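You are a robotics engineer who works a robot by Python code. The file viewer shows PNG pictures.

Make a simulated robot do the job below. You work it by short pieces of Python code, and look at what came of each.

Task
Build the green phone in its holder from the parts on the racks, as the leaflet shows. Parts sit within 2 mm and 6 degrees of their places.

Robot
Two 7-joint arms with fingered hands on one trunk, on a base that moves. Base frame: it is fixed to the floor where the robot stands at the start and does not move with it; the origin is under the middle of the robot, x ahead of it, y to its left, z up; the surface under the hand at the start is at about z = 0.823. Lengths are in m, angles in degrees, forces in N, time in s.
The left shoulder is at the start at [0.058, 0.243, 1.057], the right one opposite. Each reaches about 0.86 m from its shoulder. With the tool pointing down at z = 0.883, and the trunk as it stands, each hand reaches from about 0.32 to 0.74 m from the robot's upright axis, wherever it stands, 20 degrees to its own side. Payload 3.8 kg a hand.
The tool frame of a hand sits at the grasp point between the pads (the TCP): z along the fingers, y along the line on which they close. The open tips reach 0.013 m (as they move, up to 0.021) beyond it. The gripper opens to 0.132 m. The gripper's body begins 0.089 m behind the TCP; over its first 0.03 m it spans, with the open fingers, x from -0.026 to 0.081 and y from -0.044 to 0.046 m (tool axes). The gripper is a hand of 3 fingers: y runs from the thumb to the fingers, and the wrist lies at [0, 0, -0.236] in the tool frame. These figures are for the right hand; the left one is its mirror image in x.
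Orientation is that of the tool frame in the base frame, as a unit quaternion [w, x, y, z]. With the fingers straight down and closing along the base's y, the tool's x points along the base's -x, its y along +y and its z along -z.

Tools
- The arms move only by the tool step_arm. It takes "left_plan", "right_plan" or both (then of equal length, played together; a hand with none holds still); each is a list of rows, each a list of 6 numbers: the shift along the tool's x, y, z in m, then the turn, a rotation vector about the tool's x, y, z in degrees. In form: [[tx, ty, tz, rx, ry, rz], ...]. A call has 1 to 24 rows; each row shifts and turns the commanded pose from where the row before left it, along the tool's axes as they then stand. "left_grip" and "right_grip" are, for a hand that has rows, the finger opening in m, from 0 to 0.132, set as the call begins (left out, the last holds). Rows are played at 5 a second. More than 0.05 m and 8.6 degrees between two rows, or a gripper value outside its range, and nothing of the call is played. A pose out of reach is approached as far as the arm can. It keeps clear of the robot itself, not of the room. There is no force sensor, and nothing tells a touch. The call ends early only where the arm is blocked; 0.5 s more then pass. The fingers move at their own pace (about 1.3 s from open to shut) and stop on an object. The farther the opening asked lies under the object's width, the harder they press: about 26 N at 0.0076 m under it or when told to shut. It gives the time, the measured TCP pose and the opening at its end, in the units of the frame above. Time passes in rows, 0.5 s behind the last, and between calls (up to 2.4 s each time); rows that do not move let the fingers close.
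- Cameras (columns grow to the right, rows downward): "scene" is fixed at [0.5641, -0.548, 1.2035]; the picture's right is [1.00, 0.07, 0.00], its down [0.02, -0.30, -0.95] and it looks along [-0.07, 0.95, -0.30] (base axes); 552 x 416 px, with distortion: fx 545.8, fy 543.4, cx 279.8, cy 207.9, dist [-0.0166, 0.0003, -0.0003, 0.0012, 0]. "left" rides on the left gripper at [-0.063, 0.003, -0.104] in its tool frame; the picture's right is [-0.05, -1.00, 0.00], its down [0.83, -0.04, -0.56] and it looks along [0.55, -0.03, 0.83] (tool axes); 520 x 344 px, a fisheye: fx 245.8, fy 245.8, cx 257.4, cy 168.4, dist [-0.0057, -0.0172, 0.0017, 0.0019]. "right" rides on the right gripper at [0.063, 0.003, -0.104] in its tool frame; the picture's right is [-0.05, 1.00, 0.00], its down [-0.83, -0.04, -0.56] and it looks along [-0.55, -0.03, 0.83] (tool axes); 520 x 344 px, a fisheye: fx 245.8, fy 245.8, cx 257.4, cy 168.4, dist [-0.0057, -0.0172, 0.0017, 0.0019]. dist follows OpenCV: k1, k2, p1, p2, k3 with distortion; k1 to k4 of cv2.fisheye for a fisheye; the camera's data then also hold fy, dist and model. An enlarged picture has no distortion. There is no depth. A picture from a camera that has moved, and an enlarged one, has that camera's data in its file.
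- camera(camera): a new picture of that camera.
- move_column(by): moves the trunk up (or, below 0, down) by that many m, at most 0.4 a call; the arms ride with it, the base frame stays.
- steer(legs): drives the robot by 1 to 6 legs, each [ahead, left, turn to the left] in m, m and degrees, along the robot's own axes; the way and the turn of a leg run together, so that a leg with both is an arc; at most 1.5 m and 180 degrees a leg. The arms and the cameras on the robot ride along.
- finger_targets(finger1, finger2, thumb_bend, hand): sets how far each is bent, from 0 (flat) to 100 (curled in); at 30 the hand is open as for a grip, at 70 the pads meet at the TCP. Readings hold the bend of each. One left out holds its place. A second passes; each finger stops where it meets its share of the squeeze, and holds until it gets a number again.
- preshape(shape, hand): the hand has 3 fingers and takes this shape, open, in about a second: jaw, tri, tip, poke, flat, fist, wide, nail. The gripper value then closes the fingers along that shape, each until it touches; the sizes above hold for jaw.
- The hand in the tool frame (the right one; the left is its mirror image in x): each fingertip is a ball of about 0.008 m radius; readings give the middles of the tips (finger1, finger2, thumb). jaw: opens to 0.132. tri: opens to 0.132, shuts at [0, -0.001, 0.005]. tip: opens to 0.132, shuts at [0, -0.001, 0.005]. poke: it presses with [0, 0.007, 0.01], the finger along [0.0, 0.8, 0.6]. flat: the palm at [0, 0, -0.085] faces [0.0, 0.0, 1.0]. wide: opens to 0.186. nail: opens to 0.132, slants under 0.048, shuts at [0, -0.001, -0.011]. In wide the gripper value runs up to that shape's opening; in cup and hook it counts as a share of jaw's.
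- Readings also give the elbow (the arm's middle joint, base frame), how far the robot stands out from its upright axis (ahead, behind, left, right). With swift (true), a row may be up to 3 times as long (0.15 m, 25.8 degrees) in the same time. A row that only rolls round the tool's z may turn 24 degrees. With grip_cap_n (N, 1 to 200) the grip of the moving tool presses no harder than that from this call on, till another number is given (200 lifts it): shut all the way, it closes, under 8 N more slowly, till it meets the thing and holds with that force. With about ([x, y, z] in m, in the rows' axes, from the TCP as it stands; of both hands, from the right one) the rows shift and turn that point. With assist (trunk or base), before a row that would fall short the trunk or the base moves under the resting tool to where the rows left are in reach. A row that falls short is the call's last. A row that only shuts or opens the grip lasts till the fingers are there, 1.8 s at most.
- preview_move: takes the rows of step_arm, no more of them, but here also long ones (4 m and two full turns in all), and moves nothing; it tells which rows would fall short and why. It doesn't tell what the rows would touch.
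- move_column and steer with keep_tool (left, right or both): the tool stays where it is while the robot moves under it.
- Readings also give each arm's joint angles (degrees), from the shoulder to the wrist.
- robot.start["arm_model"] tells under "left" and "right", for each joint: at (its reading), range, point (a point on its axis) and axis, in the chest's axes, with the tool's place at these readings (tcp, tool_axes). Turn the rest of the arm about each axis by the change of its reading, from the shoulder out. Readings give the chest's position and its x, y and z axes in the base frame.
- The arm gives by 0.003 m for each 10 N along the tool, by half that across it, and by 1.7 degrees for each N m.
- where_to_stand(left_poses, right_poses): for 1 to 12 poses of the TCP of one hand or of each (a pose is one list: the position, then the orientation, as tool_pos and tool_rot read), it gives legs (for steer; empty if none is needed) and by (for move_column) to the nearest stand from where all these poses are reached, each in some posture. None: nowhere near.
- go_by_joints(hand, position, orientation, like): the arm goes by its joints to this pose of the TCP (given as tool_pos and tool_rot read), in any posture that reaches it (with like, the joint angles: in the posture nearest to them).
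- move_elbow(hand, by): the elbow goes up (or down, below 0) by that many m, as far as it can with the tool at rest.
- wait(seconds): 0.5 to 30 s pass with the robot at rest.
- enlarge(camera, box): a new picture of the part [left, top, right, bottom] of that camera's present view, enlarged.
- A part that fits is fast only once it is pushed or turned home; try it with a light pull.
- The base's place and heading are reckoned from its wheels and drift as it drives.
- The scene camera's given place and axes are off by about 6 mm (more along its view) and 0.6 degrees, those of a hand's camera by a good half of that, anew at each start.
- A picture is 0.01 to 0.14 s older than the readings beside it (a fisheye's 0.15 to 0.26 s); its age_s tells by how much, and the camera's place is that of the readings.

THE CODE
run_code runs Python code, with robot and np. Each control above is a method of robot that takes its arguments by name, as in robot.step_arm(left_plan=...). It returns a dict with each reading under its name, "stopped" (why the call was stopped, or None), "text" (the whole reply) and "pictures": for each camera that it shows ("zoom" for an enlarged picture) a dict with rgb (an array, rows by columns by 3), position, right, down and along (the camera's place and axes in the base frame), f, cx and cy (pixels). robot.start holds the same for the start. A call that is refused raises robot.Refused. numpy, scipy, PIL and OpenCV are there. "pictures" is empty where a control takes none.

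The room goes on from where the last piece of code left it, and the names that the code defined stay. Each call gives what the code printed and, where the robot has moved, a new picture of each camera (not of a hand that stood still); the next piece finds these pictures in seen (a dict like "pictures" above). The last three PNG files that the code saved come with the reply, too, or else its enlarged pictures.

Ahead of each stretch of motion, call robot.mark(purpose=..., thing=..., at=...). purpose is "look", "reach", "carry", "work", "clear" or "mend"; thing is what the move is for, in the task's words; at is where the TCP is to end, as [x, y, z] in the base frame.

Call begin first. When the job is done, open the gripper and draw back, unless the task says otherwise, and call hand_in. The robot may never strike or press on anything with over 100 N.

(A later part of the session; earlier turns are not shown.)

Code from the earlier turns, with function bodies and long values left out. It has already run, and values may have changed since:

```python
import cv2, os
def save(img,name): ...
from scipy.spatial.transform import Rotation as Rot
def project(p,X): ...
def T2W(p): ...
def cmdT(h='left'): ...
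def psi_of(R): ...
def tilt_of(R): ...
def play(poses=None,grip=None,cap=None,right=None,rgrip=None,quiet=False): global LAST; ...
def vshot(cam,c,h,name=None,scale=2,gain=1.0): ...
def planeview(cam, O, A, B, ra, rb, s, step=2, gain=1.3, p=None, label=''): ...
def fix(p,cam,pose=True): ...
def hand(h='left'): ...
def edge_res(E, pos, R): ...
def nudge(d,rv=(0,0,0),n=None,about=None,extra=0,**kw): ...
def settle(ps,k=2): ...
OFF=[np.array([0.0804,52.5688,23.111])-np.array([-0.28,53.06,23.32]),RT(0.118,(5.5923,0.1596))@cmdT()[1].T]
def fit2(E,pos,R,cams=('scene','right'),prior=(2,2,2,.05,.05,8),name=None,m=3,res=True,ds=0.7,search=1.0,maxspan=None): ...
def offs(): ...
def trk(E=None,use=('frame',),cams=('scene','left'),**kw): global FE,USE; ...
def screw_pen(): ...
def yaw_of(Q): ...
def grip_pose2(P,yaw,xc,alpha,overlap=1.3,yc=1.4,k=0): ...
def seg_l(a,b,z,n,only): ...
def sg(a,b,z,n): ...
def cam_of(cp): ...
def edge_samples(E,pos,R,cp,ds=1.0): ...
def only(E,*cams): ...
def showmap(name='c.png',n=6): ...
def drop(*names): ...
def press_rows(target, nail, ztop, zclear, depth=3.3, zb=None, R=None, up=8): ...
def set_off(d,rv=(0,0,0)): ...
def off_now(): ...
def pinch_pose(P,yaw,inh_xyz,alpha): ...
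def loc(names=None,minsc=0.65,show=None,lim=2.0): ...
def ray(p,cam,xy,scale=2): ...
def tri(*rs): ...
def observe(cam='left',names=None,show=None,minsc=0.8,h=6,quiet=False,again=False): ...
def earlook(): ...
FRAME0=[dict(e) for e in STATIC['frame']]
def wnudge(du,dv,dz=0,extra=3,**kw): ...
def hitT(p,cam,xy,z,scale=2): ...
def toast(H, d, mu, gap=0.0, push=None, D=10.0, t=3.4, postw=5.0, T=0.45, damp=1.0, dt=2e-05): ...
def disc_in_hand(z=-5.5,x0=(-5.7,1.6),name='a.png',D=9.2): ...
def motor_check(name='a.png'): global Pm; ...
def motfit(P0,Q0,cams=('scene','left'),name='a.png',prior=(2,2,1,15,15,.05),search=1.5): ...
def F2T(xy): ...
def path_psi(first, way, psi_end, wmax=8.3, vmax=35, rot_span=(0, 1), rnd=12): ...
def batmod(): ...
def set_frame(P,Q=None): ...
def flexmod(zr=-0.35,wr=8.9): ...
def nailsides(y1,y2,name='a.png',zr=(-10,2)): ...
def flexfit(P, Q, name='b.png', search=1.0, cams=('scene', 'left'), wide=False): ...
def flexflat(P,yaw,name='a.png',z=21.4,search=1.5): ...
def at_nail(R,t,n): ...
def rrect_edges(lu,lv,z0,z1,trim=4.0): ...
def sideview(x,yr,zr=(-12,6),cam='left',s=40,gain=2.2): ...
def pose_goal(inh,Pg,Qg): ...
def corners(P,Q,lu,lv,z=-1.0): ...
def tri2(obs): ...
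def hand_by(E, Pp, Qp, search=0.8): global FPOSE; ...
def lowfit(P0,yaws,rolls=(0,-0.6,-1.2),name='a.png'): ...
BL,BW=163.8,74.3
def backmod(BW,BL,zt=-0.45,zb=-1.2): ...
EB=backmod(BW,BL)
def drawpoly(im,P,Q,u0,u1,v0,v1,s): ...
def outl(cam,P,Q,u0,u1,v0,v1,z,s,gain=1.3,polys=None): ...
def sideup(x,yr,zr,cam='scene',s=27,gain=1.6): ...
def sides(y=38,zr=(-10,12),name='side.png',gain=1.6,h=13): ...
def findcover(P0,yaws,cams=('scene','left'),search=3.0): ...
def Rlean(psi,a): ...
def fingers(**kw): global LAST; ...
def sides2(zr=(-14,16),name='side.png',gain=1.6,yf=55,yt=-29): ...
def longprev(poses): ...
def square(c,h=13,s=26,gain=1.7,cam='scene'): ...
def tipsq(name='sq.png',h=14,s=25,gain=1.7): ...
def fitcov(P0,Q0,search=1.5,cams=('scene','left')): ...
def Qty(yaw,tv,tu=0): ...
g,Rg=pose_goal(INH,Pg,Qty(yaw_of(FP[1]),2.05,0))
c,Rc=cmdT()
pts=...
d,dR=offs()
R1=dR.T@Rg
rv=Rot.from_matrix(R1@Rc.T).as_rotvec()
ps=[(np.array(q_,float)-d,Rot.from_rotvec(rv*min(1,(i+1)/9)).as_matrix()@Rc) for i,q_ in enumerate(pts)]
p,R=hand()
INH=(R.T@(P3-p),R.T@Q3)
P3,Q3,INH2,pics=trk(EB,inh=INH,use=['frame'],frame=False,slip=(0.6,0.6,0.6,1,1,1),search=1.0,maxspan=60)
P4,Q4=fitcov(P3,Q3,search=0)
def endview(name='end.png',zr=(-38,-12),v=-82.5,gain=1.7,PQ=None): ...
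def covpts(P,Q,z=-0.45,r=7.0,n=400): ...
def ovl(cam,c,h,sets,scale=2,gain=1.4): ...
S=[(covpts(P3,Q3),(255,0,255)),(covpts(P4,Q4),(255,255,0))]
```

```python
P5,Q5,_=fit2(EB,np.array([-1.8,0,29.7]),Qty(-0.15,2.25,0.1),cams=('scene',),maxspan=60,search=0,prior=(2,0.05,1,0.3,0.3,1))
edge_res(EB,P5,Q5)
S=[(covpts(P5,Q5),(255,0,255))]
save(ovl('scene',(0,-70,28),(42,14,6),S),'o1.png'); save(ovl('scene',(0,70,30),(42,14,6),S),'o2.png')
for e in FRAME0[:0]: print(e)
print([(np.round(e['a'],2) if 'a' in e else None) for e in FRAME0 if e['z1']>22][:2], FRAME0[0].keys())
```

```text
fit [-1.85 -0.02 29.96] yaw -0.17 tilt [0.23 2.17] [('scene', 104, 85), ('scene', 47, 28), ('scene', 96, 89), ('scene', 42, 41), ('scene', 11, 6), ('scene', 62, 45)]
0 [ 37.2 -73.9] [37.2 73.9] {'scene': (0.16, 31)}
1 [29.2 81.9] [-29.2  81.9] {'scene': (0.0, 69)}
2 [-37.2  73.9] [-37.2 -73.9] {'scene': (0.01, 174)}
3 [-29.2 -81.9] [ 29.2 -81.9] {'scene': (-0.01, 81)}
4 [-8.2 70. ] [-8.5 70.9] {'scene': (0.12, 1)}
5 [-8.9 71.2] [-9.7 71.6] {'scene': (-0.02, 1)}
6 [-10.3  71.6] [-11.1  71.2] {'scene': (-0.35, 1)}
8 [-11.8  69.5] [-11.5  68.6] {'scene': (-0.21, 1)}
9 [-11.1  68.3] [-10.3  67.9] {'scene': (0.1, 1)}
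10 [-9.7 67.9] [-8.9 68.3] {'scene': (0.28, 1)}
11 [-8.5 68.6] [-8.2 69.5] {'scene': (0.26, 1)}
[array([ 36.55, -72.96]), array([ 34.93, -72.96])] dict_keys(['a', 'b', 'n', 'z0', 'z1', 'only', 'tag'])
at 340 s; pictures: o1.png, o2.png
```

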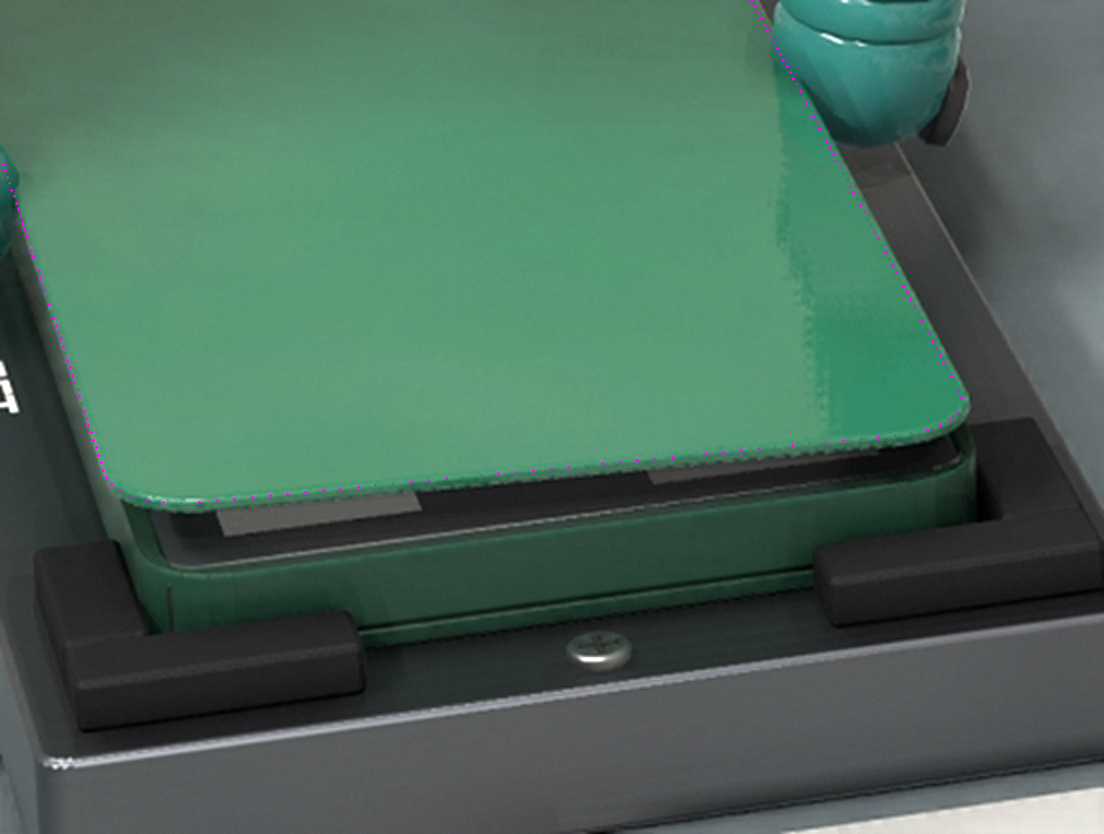

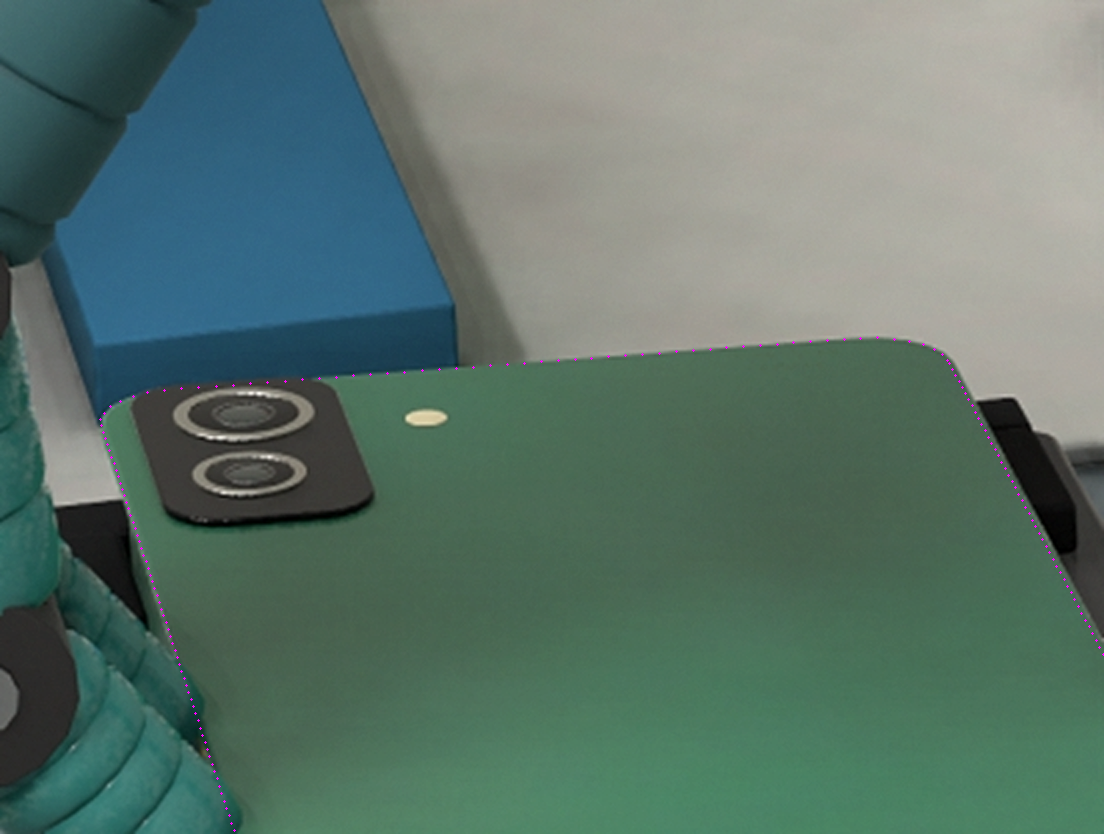

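```python
p,R=hand(); INH=(R.T@(P5+[0.12,0,0]-p),R.T@Q5)
nudge((1.3,-0.65,-2.8),rv=(-0.2,-0.8,0.2),about=np.array([35.4,0,27.5]),n=2,extra=3)
loc(lim=0.8); p,R=hand(); print(p,psi_of(R),tilt_of(R),off_now())
Ppred,Qpred=p+R@INH[0],R@INH[1]; print('pred',Ppred,yaw_of(Qpred))
P6,Q6,_=fit2(EB,Ppred,Qpred,cams=('scene',),maxspan=60,search=0,prior=(2,0.05,1,0.3,0.3,1))
edge_res(EB[:4]+EB[4:],P6,Q6)
print(corners(P6,Q6,BW,BL,-1.2))
endview()
tipsq()
_=vshot('scene',(0,0,26),(62,90,15),'bk.png',gain=1.3)
```

```text
left t 340.6 meas [-4.02 -4.32 30.79] psi 91.07 tilt [ 0.17 -0.44] | cmd [-1.89 -0.84 30.78] psi 90.83 | w 0.0714 stopped None
   tips [[-12.9, 42.6, 3.2], [11.8, 42.8, 3.5], [-0.3, -47.2, 4.4]] bend [50.0, 50.0, 48.0] q [-42.4, 93.2, 67.0, 124.7, -82.8, 82.7, 50.4]
weak screws [] dropped []
left located by ['s1', 'm3'] res [0. 0.] vs seed [ 0.05 -0.03  0.24] [ 0.27 -0.14  0.31]
[-0.7601 -1.3061 27.9565] 90.83658872779515 [ 0.0897 -0.3695] (array([ 1.13, -0.47, -2.83]), array([-0.27,  0.37,  0.  ]))
pred [-0.3343 -1.1513 26.323 ] 0.30101138052714915
fit [-0.4  -1.15 26.13] yaw 0.40 tilt [0.11 0.05] [('scene', 106, 105), ('scene', 53, 24), ('scene', 105, 87), ('scene', 92, 84), ('scene', 71, 63), ('scene', 74, 63)]
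0 [ 37.2 -73.9] [37.2 73.9] {'scene': (0.0, 200)}
1 [29.2 81.9] [-29.2  81.9] {'scene': (-0.08, 44)}
2 [-37.2  73.9] [-37.2 -73.9] {'scene': (-0.01, 181)}
3 [-29.2 -81.9] [ 29.2 -81.9] {'scene': (-0.0, 68)}
4 [-8.2 70. ] [-8.5 70.9] {'scene': (0.12, 1)}
5 [-8.9 71.2] [-9.7 71.6] {'scene': (0.1, 1)}
6 [-10.3  71.6] [-11.1  71.2] {'scene': (0.02, 1)}
7 [-11.5  70.9] [-11.8  70. ] {'scene': (-0.16, 1)}
8 [-11.8  69.5] [-11.5  68.6] {'scene': (-0.25, 1)}
9 [-11.1  68.3] [-10.3  67.9] {'scene': (0.04, 1)}
10 [-9.7 67.9] [-8.9 68.3] {'scene': (0.05, 1)}
11 [-8.5 68.6] [-8.2 69.5] {'scene': (0.09, 1)}
{'-u-v': array([-36.56, -82.64,  24.8 ]), '-u+v': array([-37.66,  81.15,  25.12]), '+u-v': array([ 37.73, -82.14,  24.73]), '+u+v': array([36.63, 81.65, 25.06])}
at 341 s; pictures: scene, left, end.png, sq.png, bk.png
```

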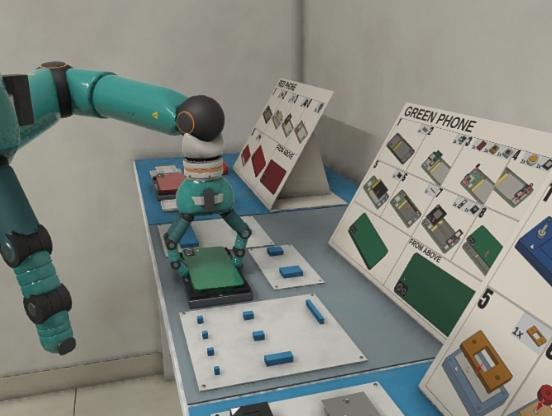

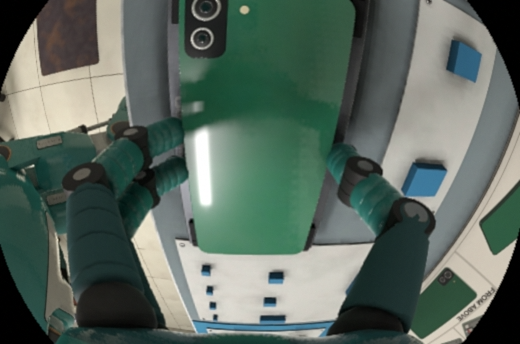

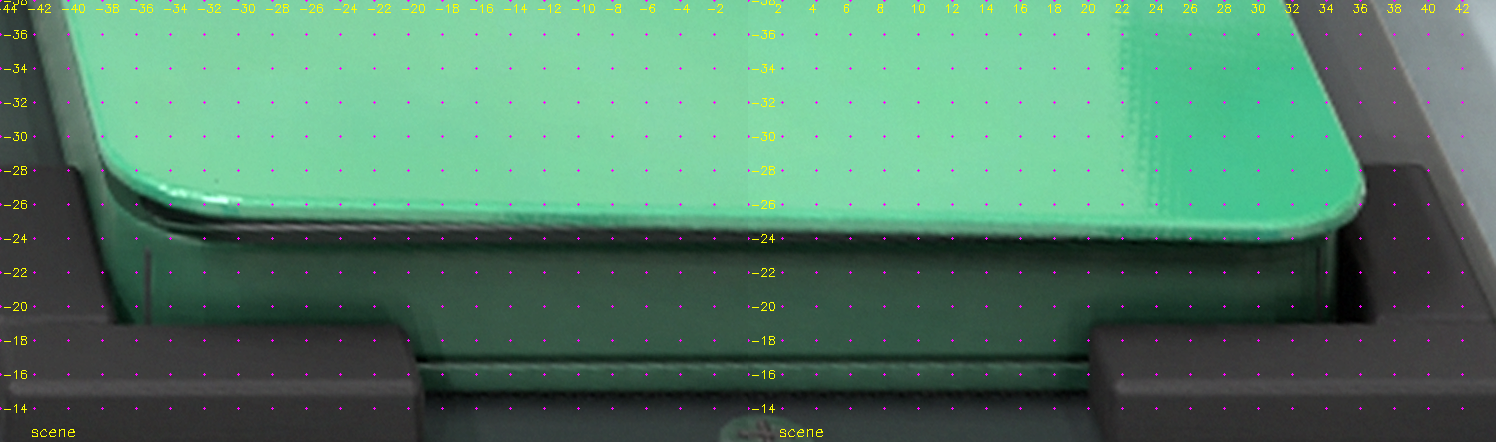

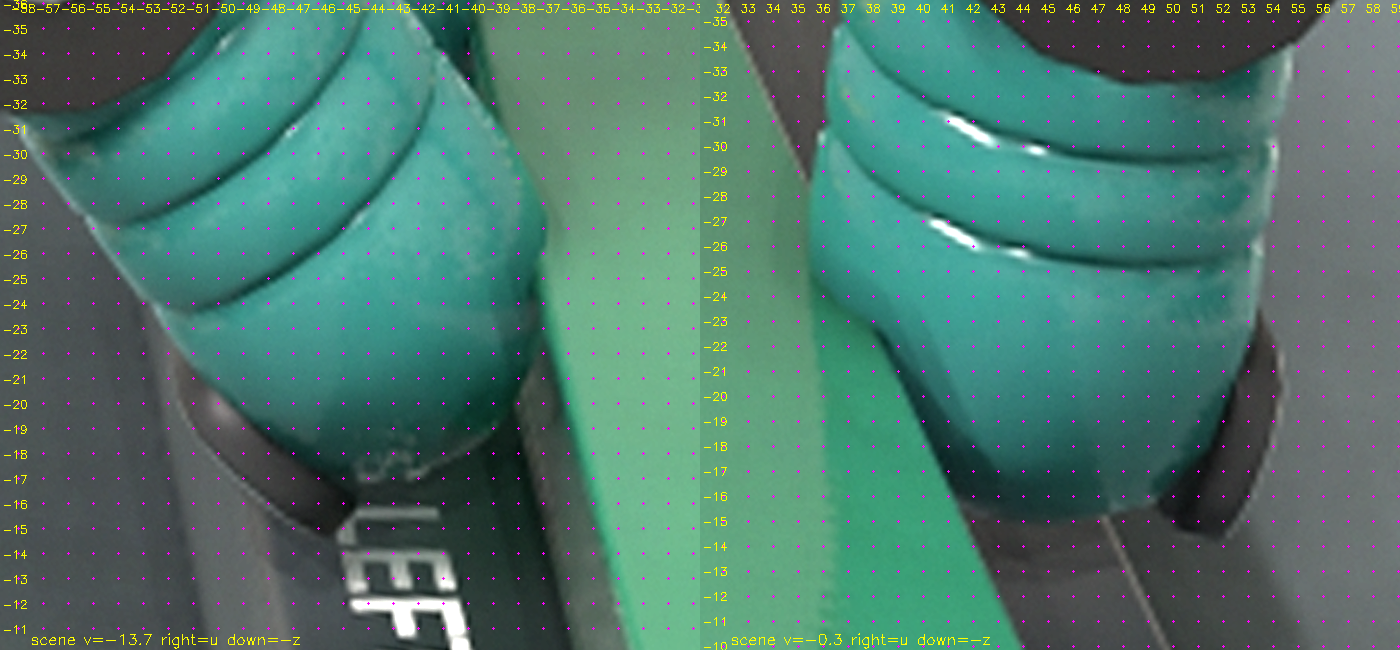

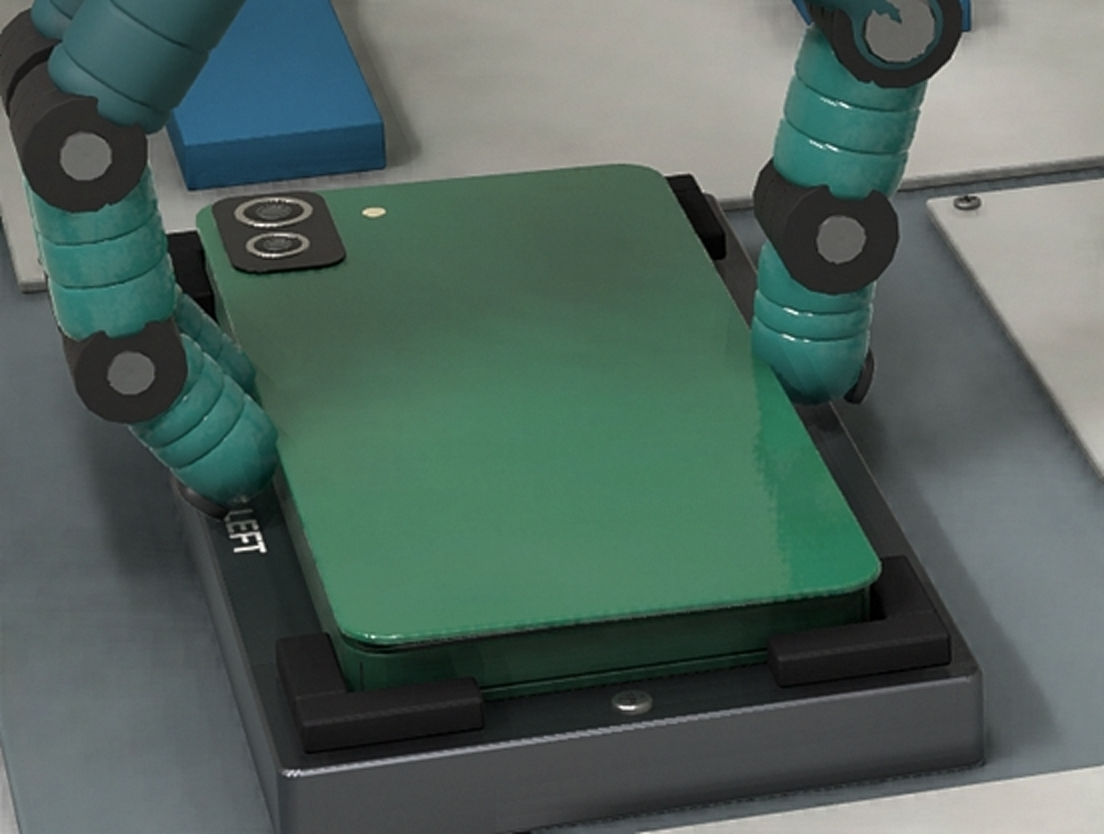

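```python
P6,Q6,_=fit2(EB,Ppred+[0,0,0.1],Qty(0.35,1.45,0.05),cams=('scene',),maxspan=60,search=0,prior=(2,0.05,1,0.2,0.01,1))
edge_res(EB,P6,Q6)
print(corners(P6,Q6,BW,BL,-1.2))
P7,Q7=fitcov(P6+[0,0,0.7],Q6,cams=('left',),search=0)
S=[(covpts(P6,Q6),(255,0,255))]
save(ovl('scene',(0,-70,26),(42,14,6),S),'o1.png'); save(ovl('scene',(0,70,26),(42,14,6),S),'o2.png')
```

```text
fit [ 0.04 -1.22 26.09] yaw 0.39 tilt [0.05 1.44] [('scene', 96, 92), ('scene', 41, 19), ('scene', 84, 61), ('scene', 107, 107), ('scene', 71, 61), ('scene', 107, 107)]
0 [ 37.2 -73.9] [37.2 73.9] {'scene': (0.03, 201)}
1 [29.2 81.9] [-29.2  81.9] {'scene': (0.01, 75)}
2 [-37.2  73.9] [-37.2 -73.9] {'scene': (0.04, 148)}
3 [-29.2 -81.9] [ 29.2 -81.9] {'scene': (-0.01, 77)}
5 [-8.9 71.2] [-9.7 71.6] {'scene': (-0.21, 1)}
6 [-10.3  71.6] [-11.1  71.2] {'scene': (-0.0, 1)}
7 [-11.5  70.9] [-11.8  70. ] {'scene': (0.15, 1)}
9 [-11.1  68.3] [-10.3  67.9] {'scene': (0.5, 1)}
10 [-9.7 67.9] [-8.9 68.3] {'scene': (0.0, 1)}
{'-u-v': array([-36.16, -82.7 ,  25.74]), '-u+v': array([-37.22,  81.1 ,  25.9 ]), '+u-v': array([ 38.11, -82.22,  23.87]), '+u+v': array([37.05, 81.58, 24.03])}
fit [-0.2  -2.02 27.05] yaw 0.41 tilt [0.15 1.44] [('left', 75, 75), ('left', 69, 61), ('left', 73, 65), ('left', 107, 107), ('left', 69, 65), ('left', 65, 65)]
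fit [-0.3  -1.01 27.32] yaw 0.30 tilt [-0.22  1.42] [('left', 106, 106), ('left', 74, 51), ('left', 67, 53), ('left', 107, 107), ('left', 68, 63), ('left', 65, 65)]
in hand [-0.29 -0.46  0.64] edges in hand [array([-0.63, 36.69,  0.28]), array([  0.06, -37.57,   2.59])]
at 341 s; pictures: o1.png, o2.png
```

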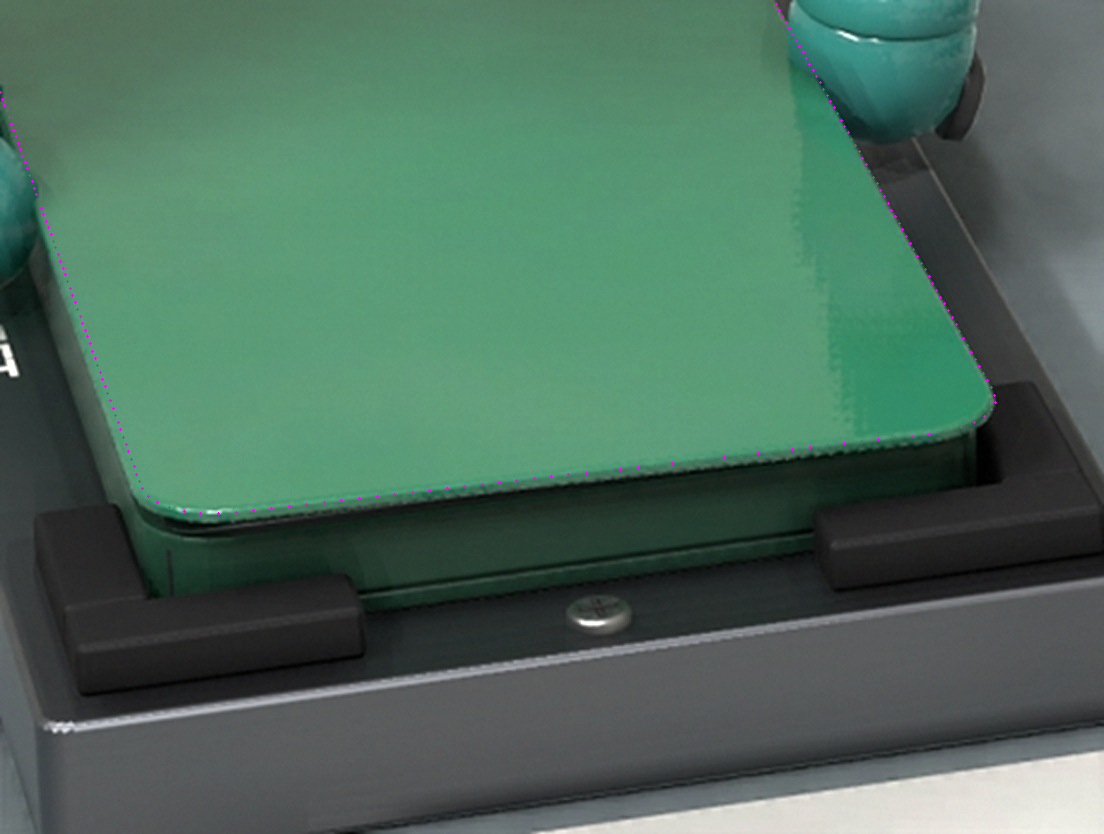

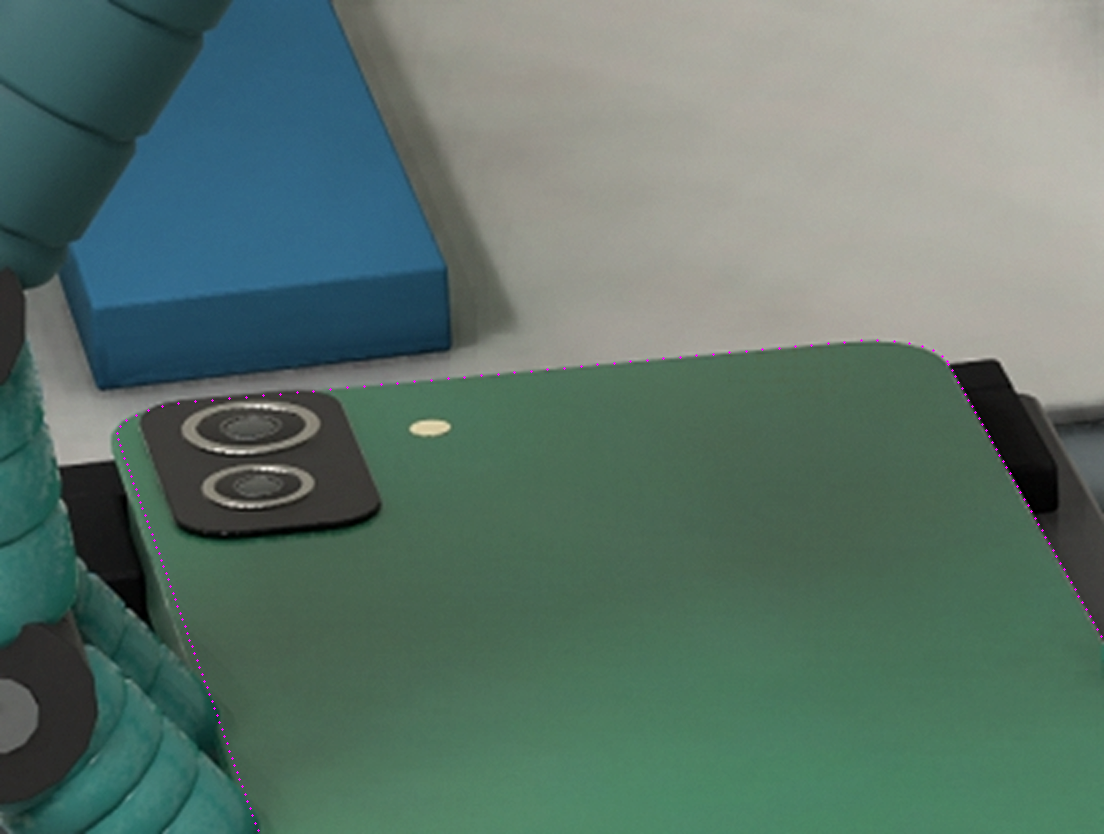

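```python
nudge((-0.15,0.6,-1.1),rv=(0,0,-0.3),n=1,extra=3)
loc(lim=0.8); p,R=hand(); print(p,psi_of(R),tilt_of(R),off_now())
Ppred,Qpred=p+R@INH[0],R@INH[1]; print('pred',Ppred,yaw_of(Qpred))
BW=74.7; EB=backmod(BW,BL)
P6,Q6,_=fit2(EB,Ppred+[0.1,0,-0.1],Qty(yaw_of(Qpred)+0.08,1.45,0.05),cams=('scene',),maxspan=60,search=0,prior=(2,0.05,1,0.2,0.1,1))
edge_res(EB,P6,Q6)
print(corners(P6,Q6,BW,BL,-1.2))
endview()
_=vshot('scene',(0,0,26),(62,90,15),'bk.png',gain=1.3)
```

```text
left t 341.5 meas [-5.4  -4.87 28.09] psi 90.40 tilt [ 0.07 -0.51] | cmd [-2.04 -0.24 29.68] psi 90.53 | w 0.0714 stopped None
   tips [[-12.9, 42.6, 3.2], [11.8, 42.8, 3.5], [-0.3, -47.2, 4.4]] bend [50.0, 50.0, 48.0] q [-42.4, 93.1, 66.7, 124.6, -82.9, 82.5, 49.7]
weak screws [] dropped []
left located by ['s1', 'm3'] res [0. 0.] vs seed [-0.05  0.   -0.16] [ 0.09  0.07 -0.04]
[-0.8122 -0.6428 26.8757] 90.40052290880716 [ 0.1401 -0.4546] (array([ 1.23, -0.41, -2.81]), array([-0.21,  0.29, -0.13]))
pred [-0.3829 -0.4897 25.2429] -0.1333750134274101
fit [-0.04 -0.59 25.29] yaw -0.18 tilt [0.07 1.05] [('scene', 106, 89), ('scene', 62, 30), ('scene', 100, 85), ('scene', 107, 101), ('scene', 71, 63), ('scene', 107, 101)]
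0 [ 37.4 -73.9] [37.4 73.9] {'scene': (0.03, 201)}
1 [29.4 81.9] [-29.4  81.9] {'scene': (-0.02, 70)}
2 [-37.4  73.9] [-37.4 -73.9] {'scene': (0.03, 191)}
3 [-29.4 -81.9] [ 29.4 -81.9] {'scene': (0.02, 83)}
4 [-8.2 70. ] [-8.5 70.9] {'scene': (-0.03, 1)}
5 [-8.9 71.2] [-9.7 71.6] {'scene': (-0.13, 1)}
6 [-10.3  71.6] [-11.1  71.2] {'scene': (0.02, 1)}
7 [-11.5  70.9] [-11.8  70. ] {'scene': (-0.03, 1)}
8 [-11.8  69.5] [-11.5  68.6] {'scene': (0.04, 1)}
9 [-11.1  68.3] [-10.3  67.9] {'scene': (0.13, 1)}
10 [-9.7 67.9] [-8.9 68.3] {'scene': (0.05, 1)}
11 [-8.5 68.6] [-8.2 69.5] {'scene': (-0.1, 1)}
{'-u-v': array([-37.24, -81.71,  24.68]), '-u+v': array([-36.7 ,  82.09,  24.87]), '+u-v': array([ 37.45, -81.95,  23.32]), '+u+v': array([37.99, 81.84, 23.5 ])}
at 342 s; pictures: scene, end.png, bk.png
```

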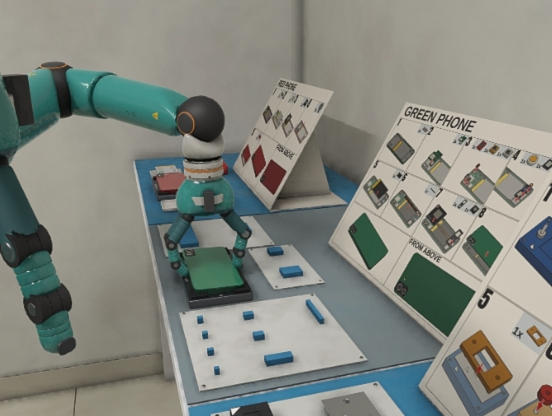

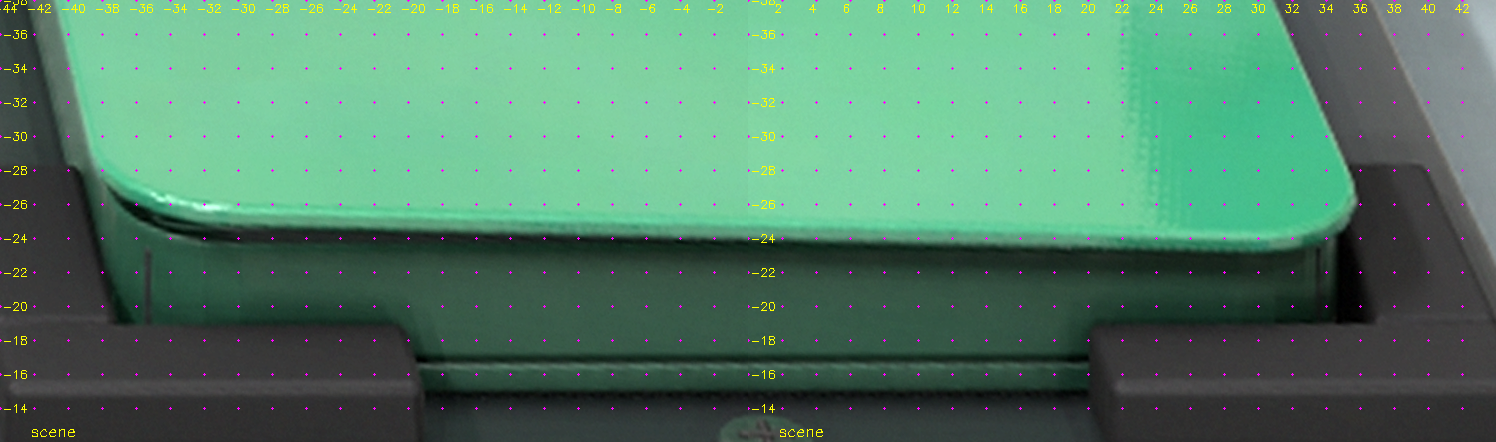

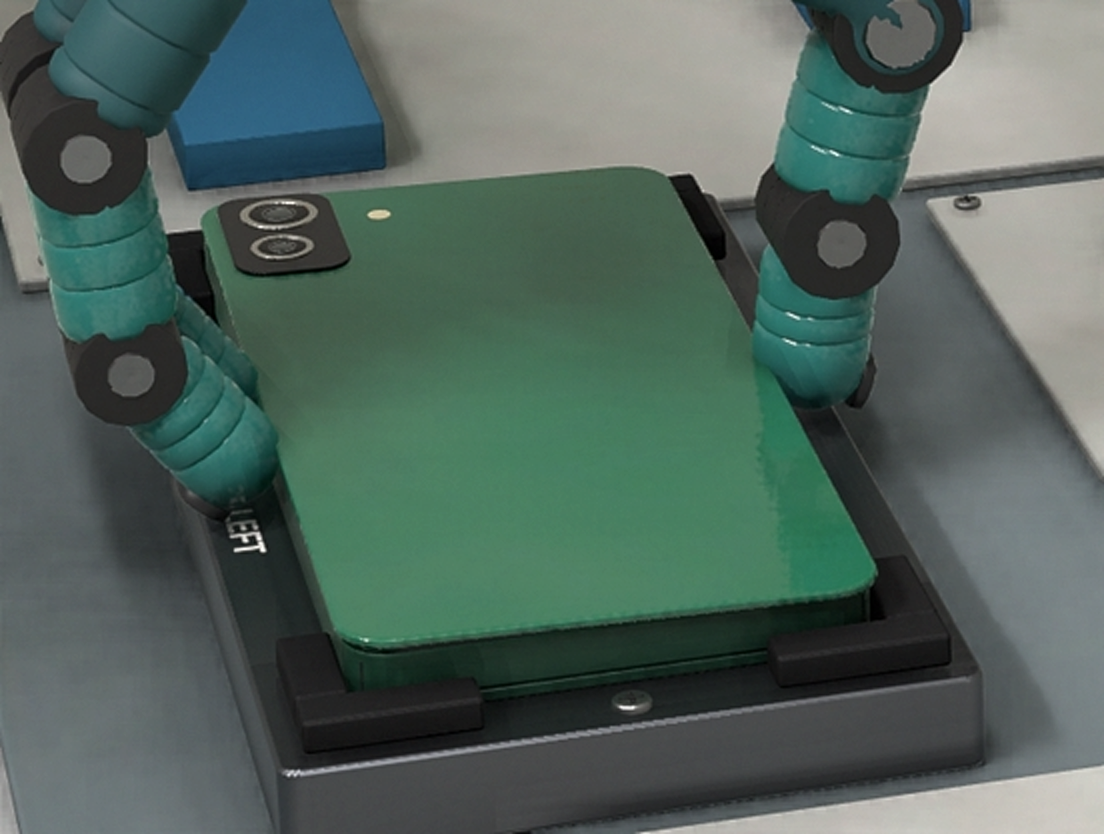

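```python
robot.mark(purpose='clear',thing='green back cover',at=T2W(hand()[0]).tolist())
c,Rc=cmdT()
play([(c,Rc)],grip=83)
loc(lim=0.8); p,R=hand(); print(p,psi_of(R),tilt_of(R),off_now())
P8,Q8,_=fit2(EB,np.array([-0.1,-0.6,24.5]),Qty(-0.15,0,0),cams=('scene',),maxspan=60,search=0,prior=(2,1,0.02,0.01,0.01,1))
edge_res(EB,P8,Q8)
print(corners(P8,Q8,BW,BL,-1.2))
endview()
_=vshot('scene',(0,0,26),(62,90,15),'bk.png',gain=1.3)
```

```text
left t 342.7 meas [-5.4  -4.87 28.09] psi 90.40 tilt [ 0.07 -0.51] | cmd [-2.04 -0.24 29.68] psi 90.53 | w 0.0818 stopped None
   tips [[-11.6, 47.8, 4.8], [11.7, 49.4, 4.9], [0.2, -51.4, 4.5]] bend [45.0, 45.0, 45.0] q [-42.4, 93.1, 66.7, 124.6, -82.9, 82.6, 49.7]
weak screws [] dropped []
left located by ['s1', 'm3'] res [0. 0.] vs seed [ 0.  0. -0.] [-0.01  0.04  0.03]
[-0.8303 -0.7005 26.873 ] 90.39797300833678 [ 0.1366 -0.4525] (array([ 1.21, -0.46, -2.81]), array([-0.22,  0.29, -0.13]))
fit [-0.66 -0.82 24.54] yaw -0.16 tilt [ 0.05 -0.02] [('scene', 42, 41), ('scene', 49, 2), ('scene', 66, 34), ('scene', 107, 107), ('scene', 81, 81), ('scene', 107, 107)]
0 [ 37.4 -73.9] [37.4 73.9] {'scene': (0.0, 211)}
1 [29.4 81.9] [-29.4  81.9] {'scene': (0.1, 70)}
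2 [-37.4  73.9] [-37.4 -73.9] {'scene': (0.18, 80)}
3 [-29.4 -81.9] [ 29.4 -81.9] {'scene': (0.05, 83)}
4 [-8.2 70. ] [-8.5 70.9] {'scene': (-0.17, 1)}
5 [-8.9 71.2] [-9.7 71.6] {'scene': (-0.27, 1)}
6 [-10.3  71.6] [-11.1  71.2] {'scene': (0.02, 1)}
7 [-11.5  70.9] [-11.8  70. ] {'scene': (-0.02, 1)}
8 [-11.8  69.5] [-11.5  68.6] {'scene': (0.17, 1)}
9 [-11.1  68.3] [-10.3  67.9] {'scene': (0.49, 1)}
10 [-9.7 67.9] [-8.9 68.3] {'scene': (0.05, 1)}
11 [-8.5 68.6] [-8.2 69.5] {'scene': (-0.11, 1)}
{'-u-v': array([-37.82, -81.95,  23.25]), '-u+v': array([-37.33,  81.85,  23.4 ]), '+u-v': array([ 36.88, -82.17,  23.27]), '+u+v': array([37.37, 81.63, 23.43])}
at 343 s; pictures: scene, left, end.png, bk.png
```

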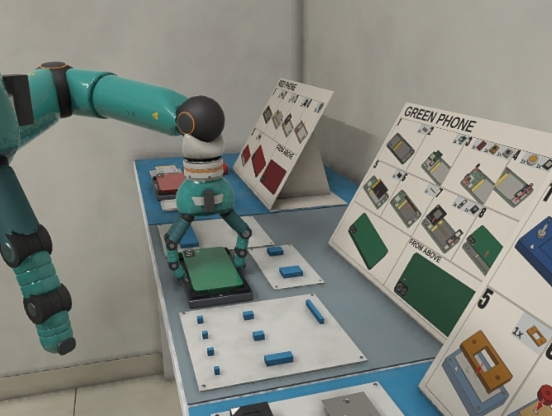

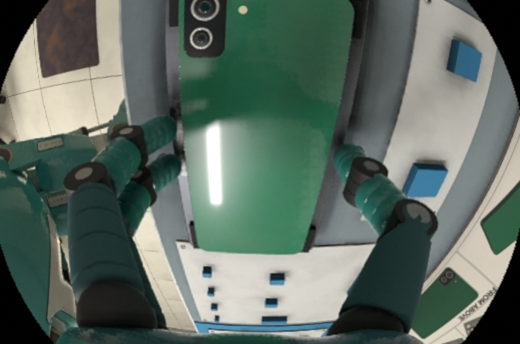

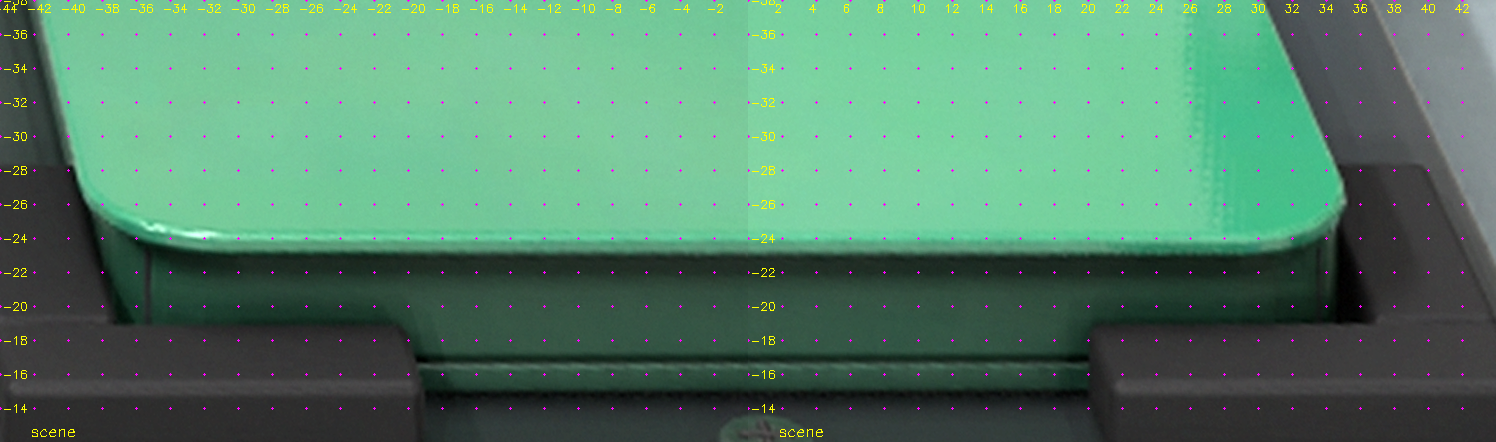

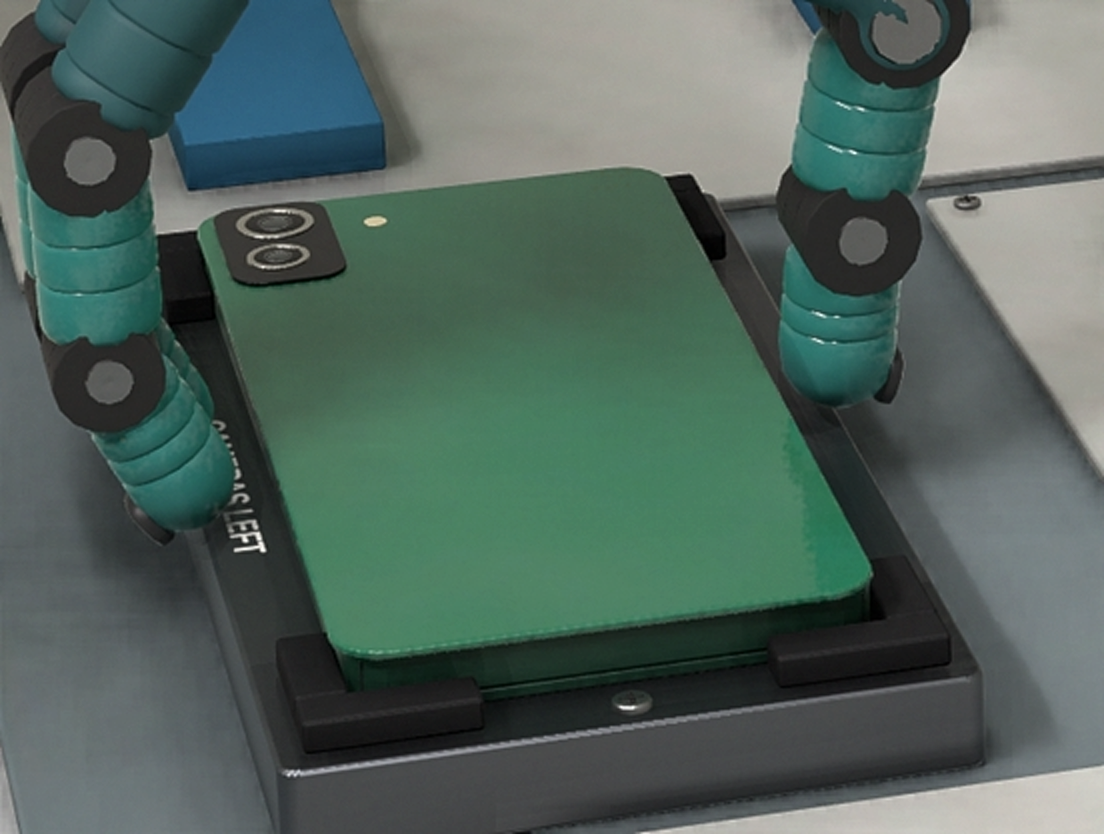

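```python
a=robot.enlarge(camera='scene',box=[440,195,530,285])['pictures']['zoom']['rgb']
b=robot.enlarge(camera='scene',box=[335,195,490,345])['pictures']['zoom']['rgb']
save(cv2.resize(a,None,fx=2,fy=2,interpolation=cv2.INTER_CUBIC),'l8.png'); save(cv2.resize(b,None,fx=2,fy=2,interpolation=cv2.INTER_CUBIC),'l9.png')
E_before=planeview('scene',(0,-82.5,0),(1,0,0),(0,0,-1),(-12,12),(-27,-13),40,step=1,gain=1.7); save(E_before,'eb.png')
```

```text
at 343 s; pictures: l8.png, l9.png, eb.png
```

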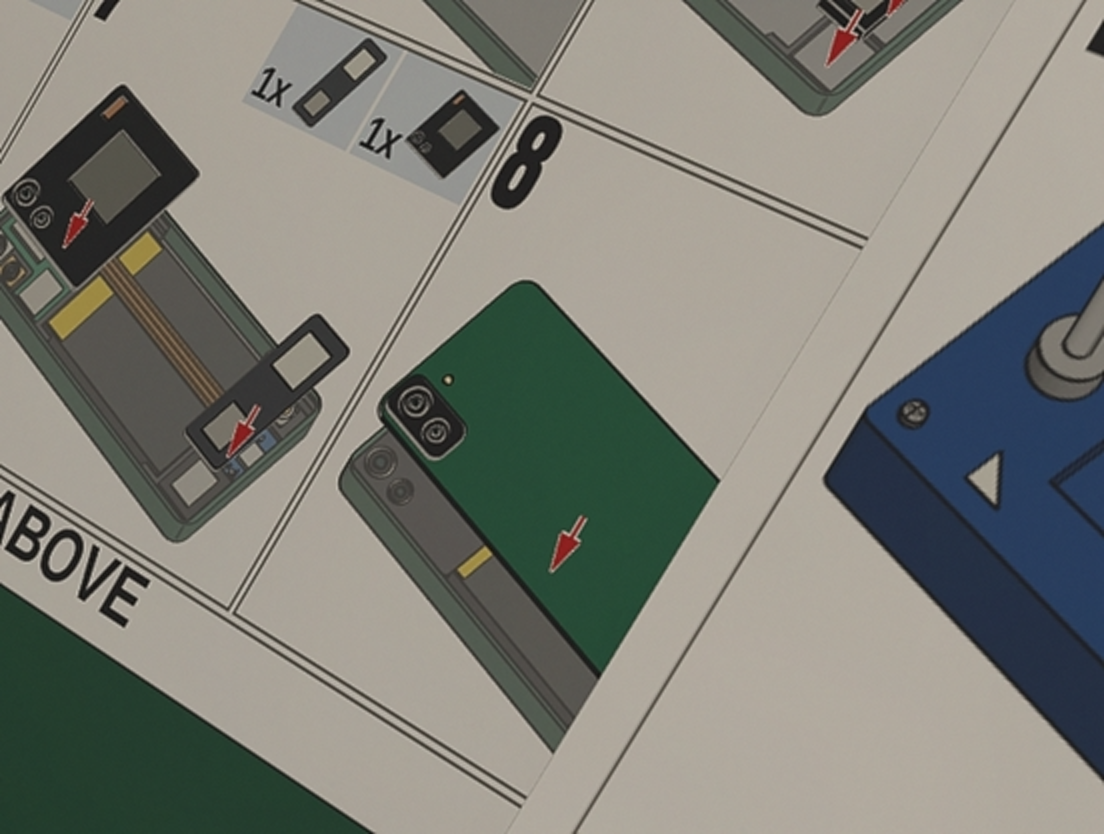

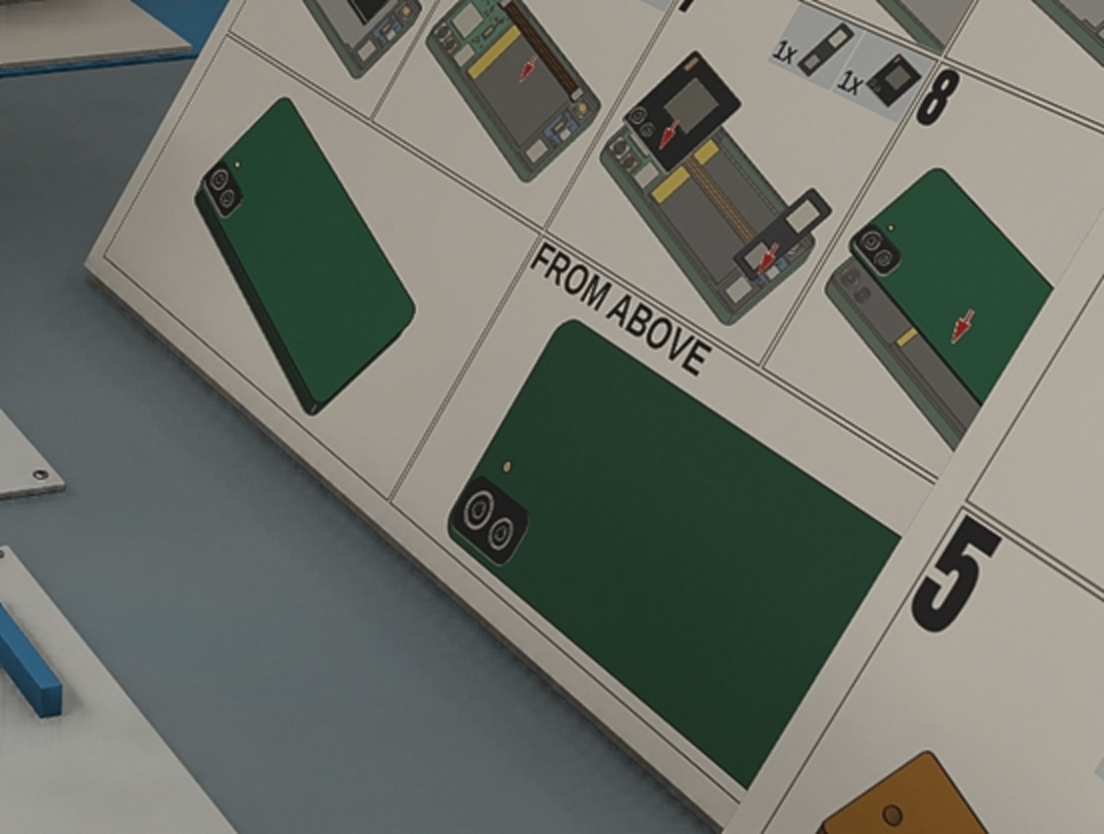

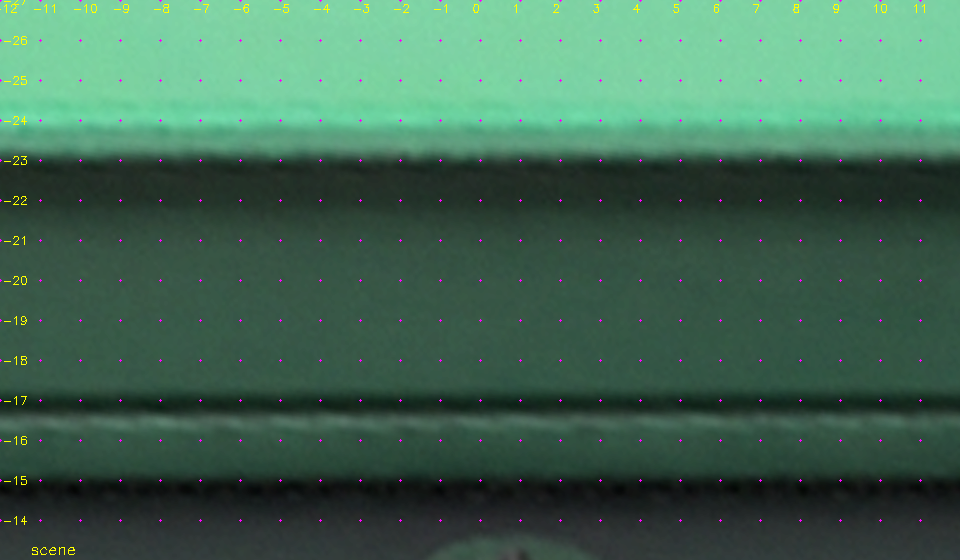

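```python
p,R=hand()
robot.mark(purpose='work',thing='green back cover',at=T2W(np.array([0.5,-0.6,19.0])).tolist())
c,Rc=cmdT()
play([(c+[0,0,6],Rc),(c+[0.5,0,15],Rc)],cap=200)
ps=[(c+[1.0,0,z],Rc) for z in (15,11,5,-0.5,-4,-7,-10,-13,-15)]
play(settle(ps,2),grip=46)
OFF[0]=np.array([1.8,-0.4,4.5])
loc(lim=1.0); p,R=hand(); print(p,psi_of(R),tilt_of(R),off_now())
P9,Q9,_=fit2(EB,P8,Q8,cams=('scene',),maxspan=60,search=0,prior=(2,0.02,1,0.2,0.01,1))
print(corners(P9,Q9,BW,BL,-1.2))
E_press=planeview('scene',(0,-82.5,0),(1,0,0),(0,0,-1),(-12,12),(-27,-13),40,step=1,gain=1.7); save(np.hstack([E_before[:,:480],E_press[:,480:]]),'eb.png')
endview()
_=vshot('scene',(0,0,26),(62,90,15),'bk.png',gain=1.3)
```

```text
left t 343.4 meas [-4.61 -4.74 44.59] psi 90.40 tilt [ 0.14 -0.6 ] | cmd [-1.54 -0.24 44.68] psi 90.53 | w 0.0826 stopped None
   tips [[-11.6, 47.8, 4.8], [11.7, 49.4, 4.9], [0.2, -51.4, 4.5]] bend [45.0, 45.0, 45.0] q [-41.2, 92.8, 68.9, 124.2, -81.3, 85.5, 49.6]
left t 346.7 meas [-5.03 -3.3  21.39] psi 90.34 tilt [ 0.07 -0.51] | cmd [-1.04 -0.24 14.68] psi 90.53 | w 0.0443 stopped None
   tips [[-11.4, 28.8, -13.0], [11.9, 29.2, -13.2], [-0.2, -31.0, -12.8]] bend [61.0, 61.0, 42.0] q [-44.5, 93.8, 66.7, 124.4, -83.4, 80.4, 49.5]
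weak screws [] dropped []
left located by ['s1', 'm3'] res [0. 0.] vs seed [ 0.01  0.09 -0.09] [-1.09  0.27 -0.09]
[-0.5164 -0.8992 19.4036] 90.27015857165821 [ 0.1286 -0.425 ] (array([ 0.52, -0.66,  4.72]), array([-0.22,  0.32, -0.26]))
fit [-0.47 -0.84 24.95] yaw -0.05 tilt [ 0.03 -0.04] [('scene', 104, 102), ('scene', 50, 38), ('scene', 73, 49), ('scene', 107, 107), ('scene', 67, 37), ('scene', 44, 43)]
{'-u-v': array([-37.47, -82.04,  23.68]), '-u+v': array([-37.3 ,  81.76,  23.77]), '+u-v': array([ 37.23, -82.12,  23.73]), '+u+v': array([37.4 , 81.68, 23.82])}
at 347 s; pictures: scene, left, eb.png, end.png, bk.png
```

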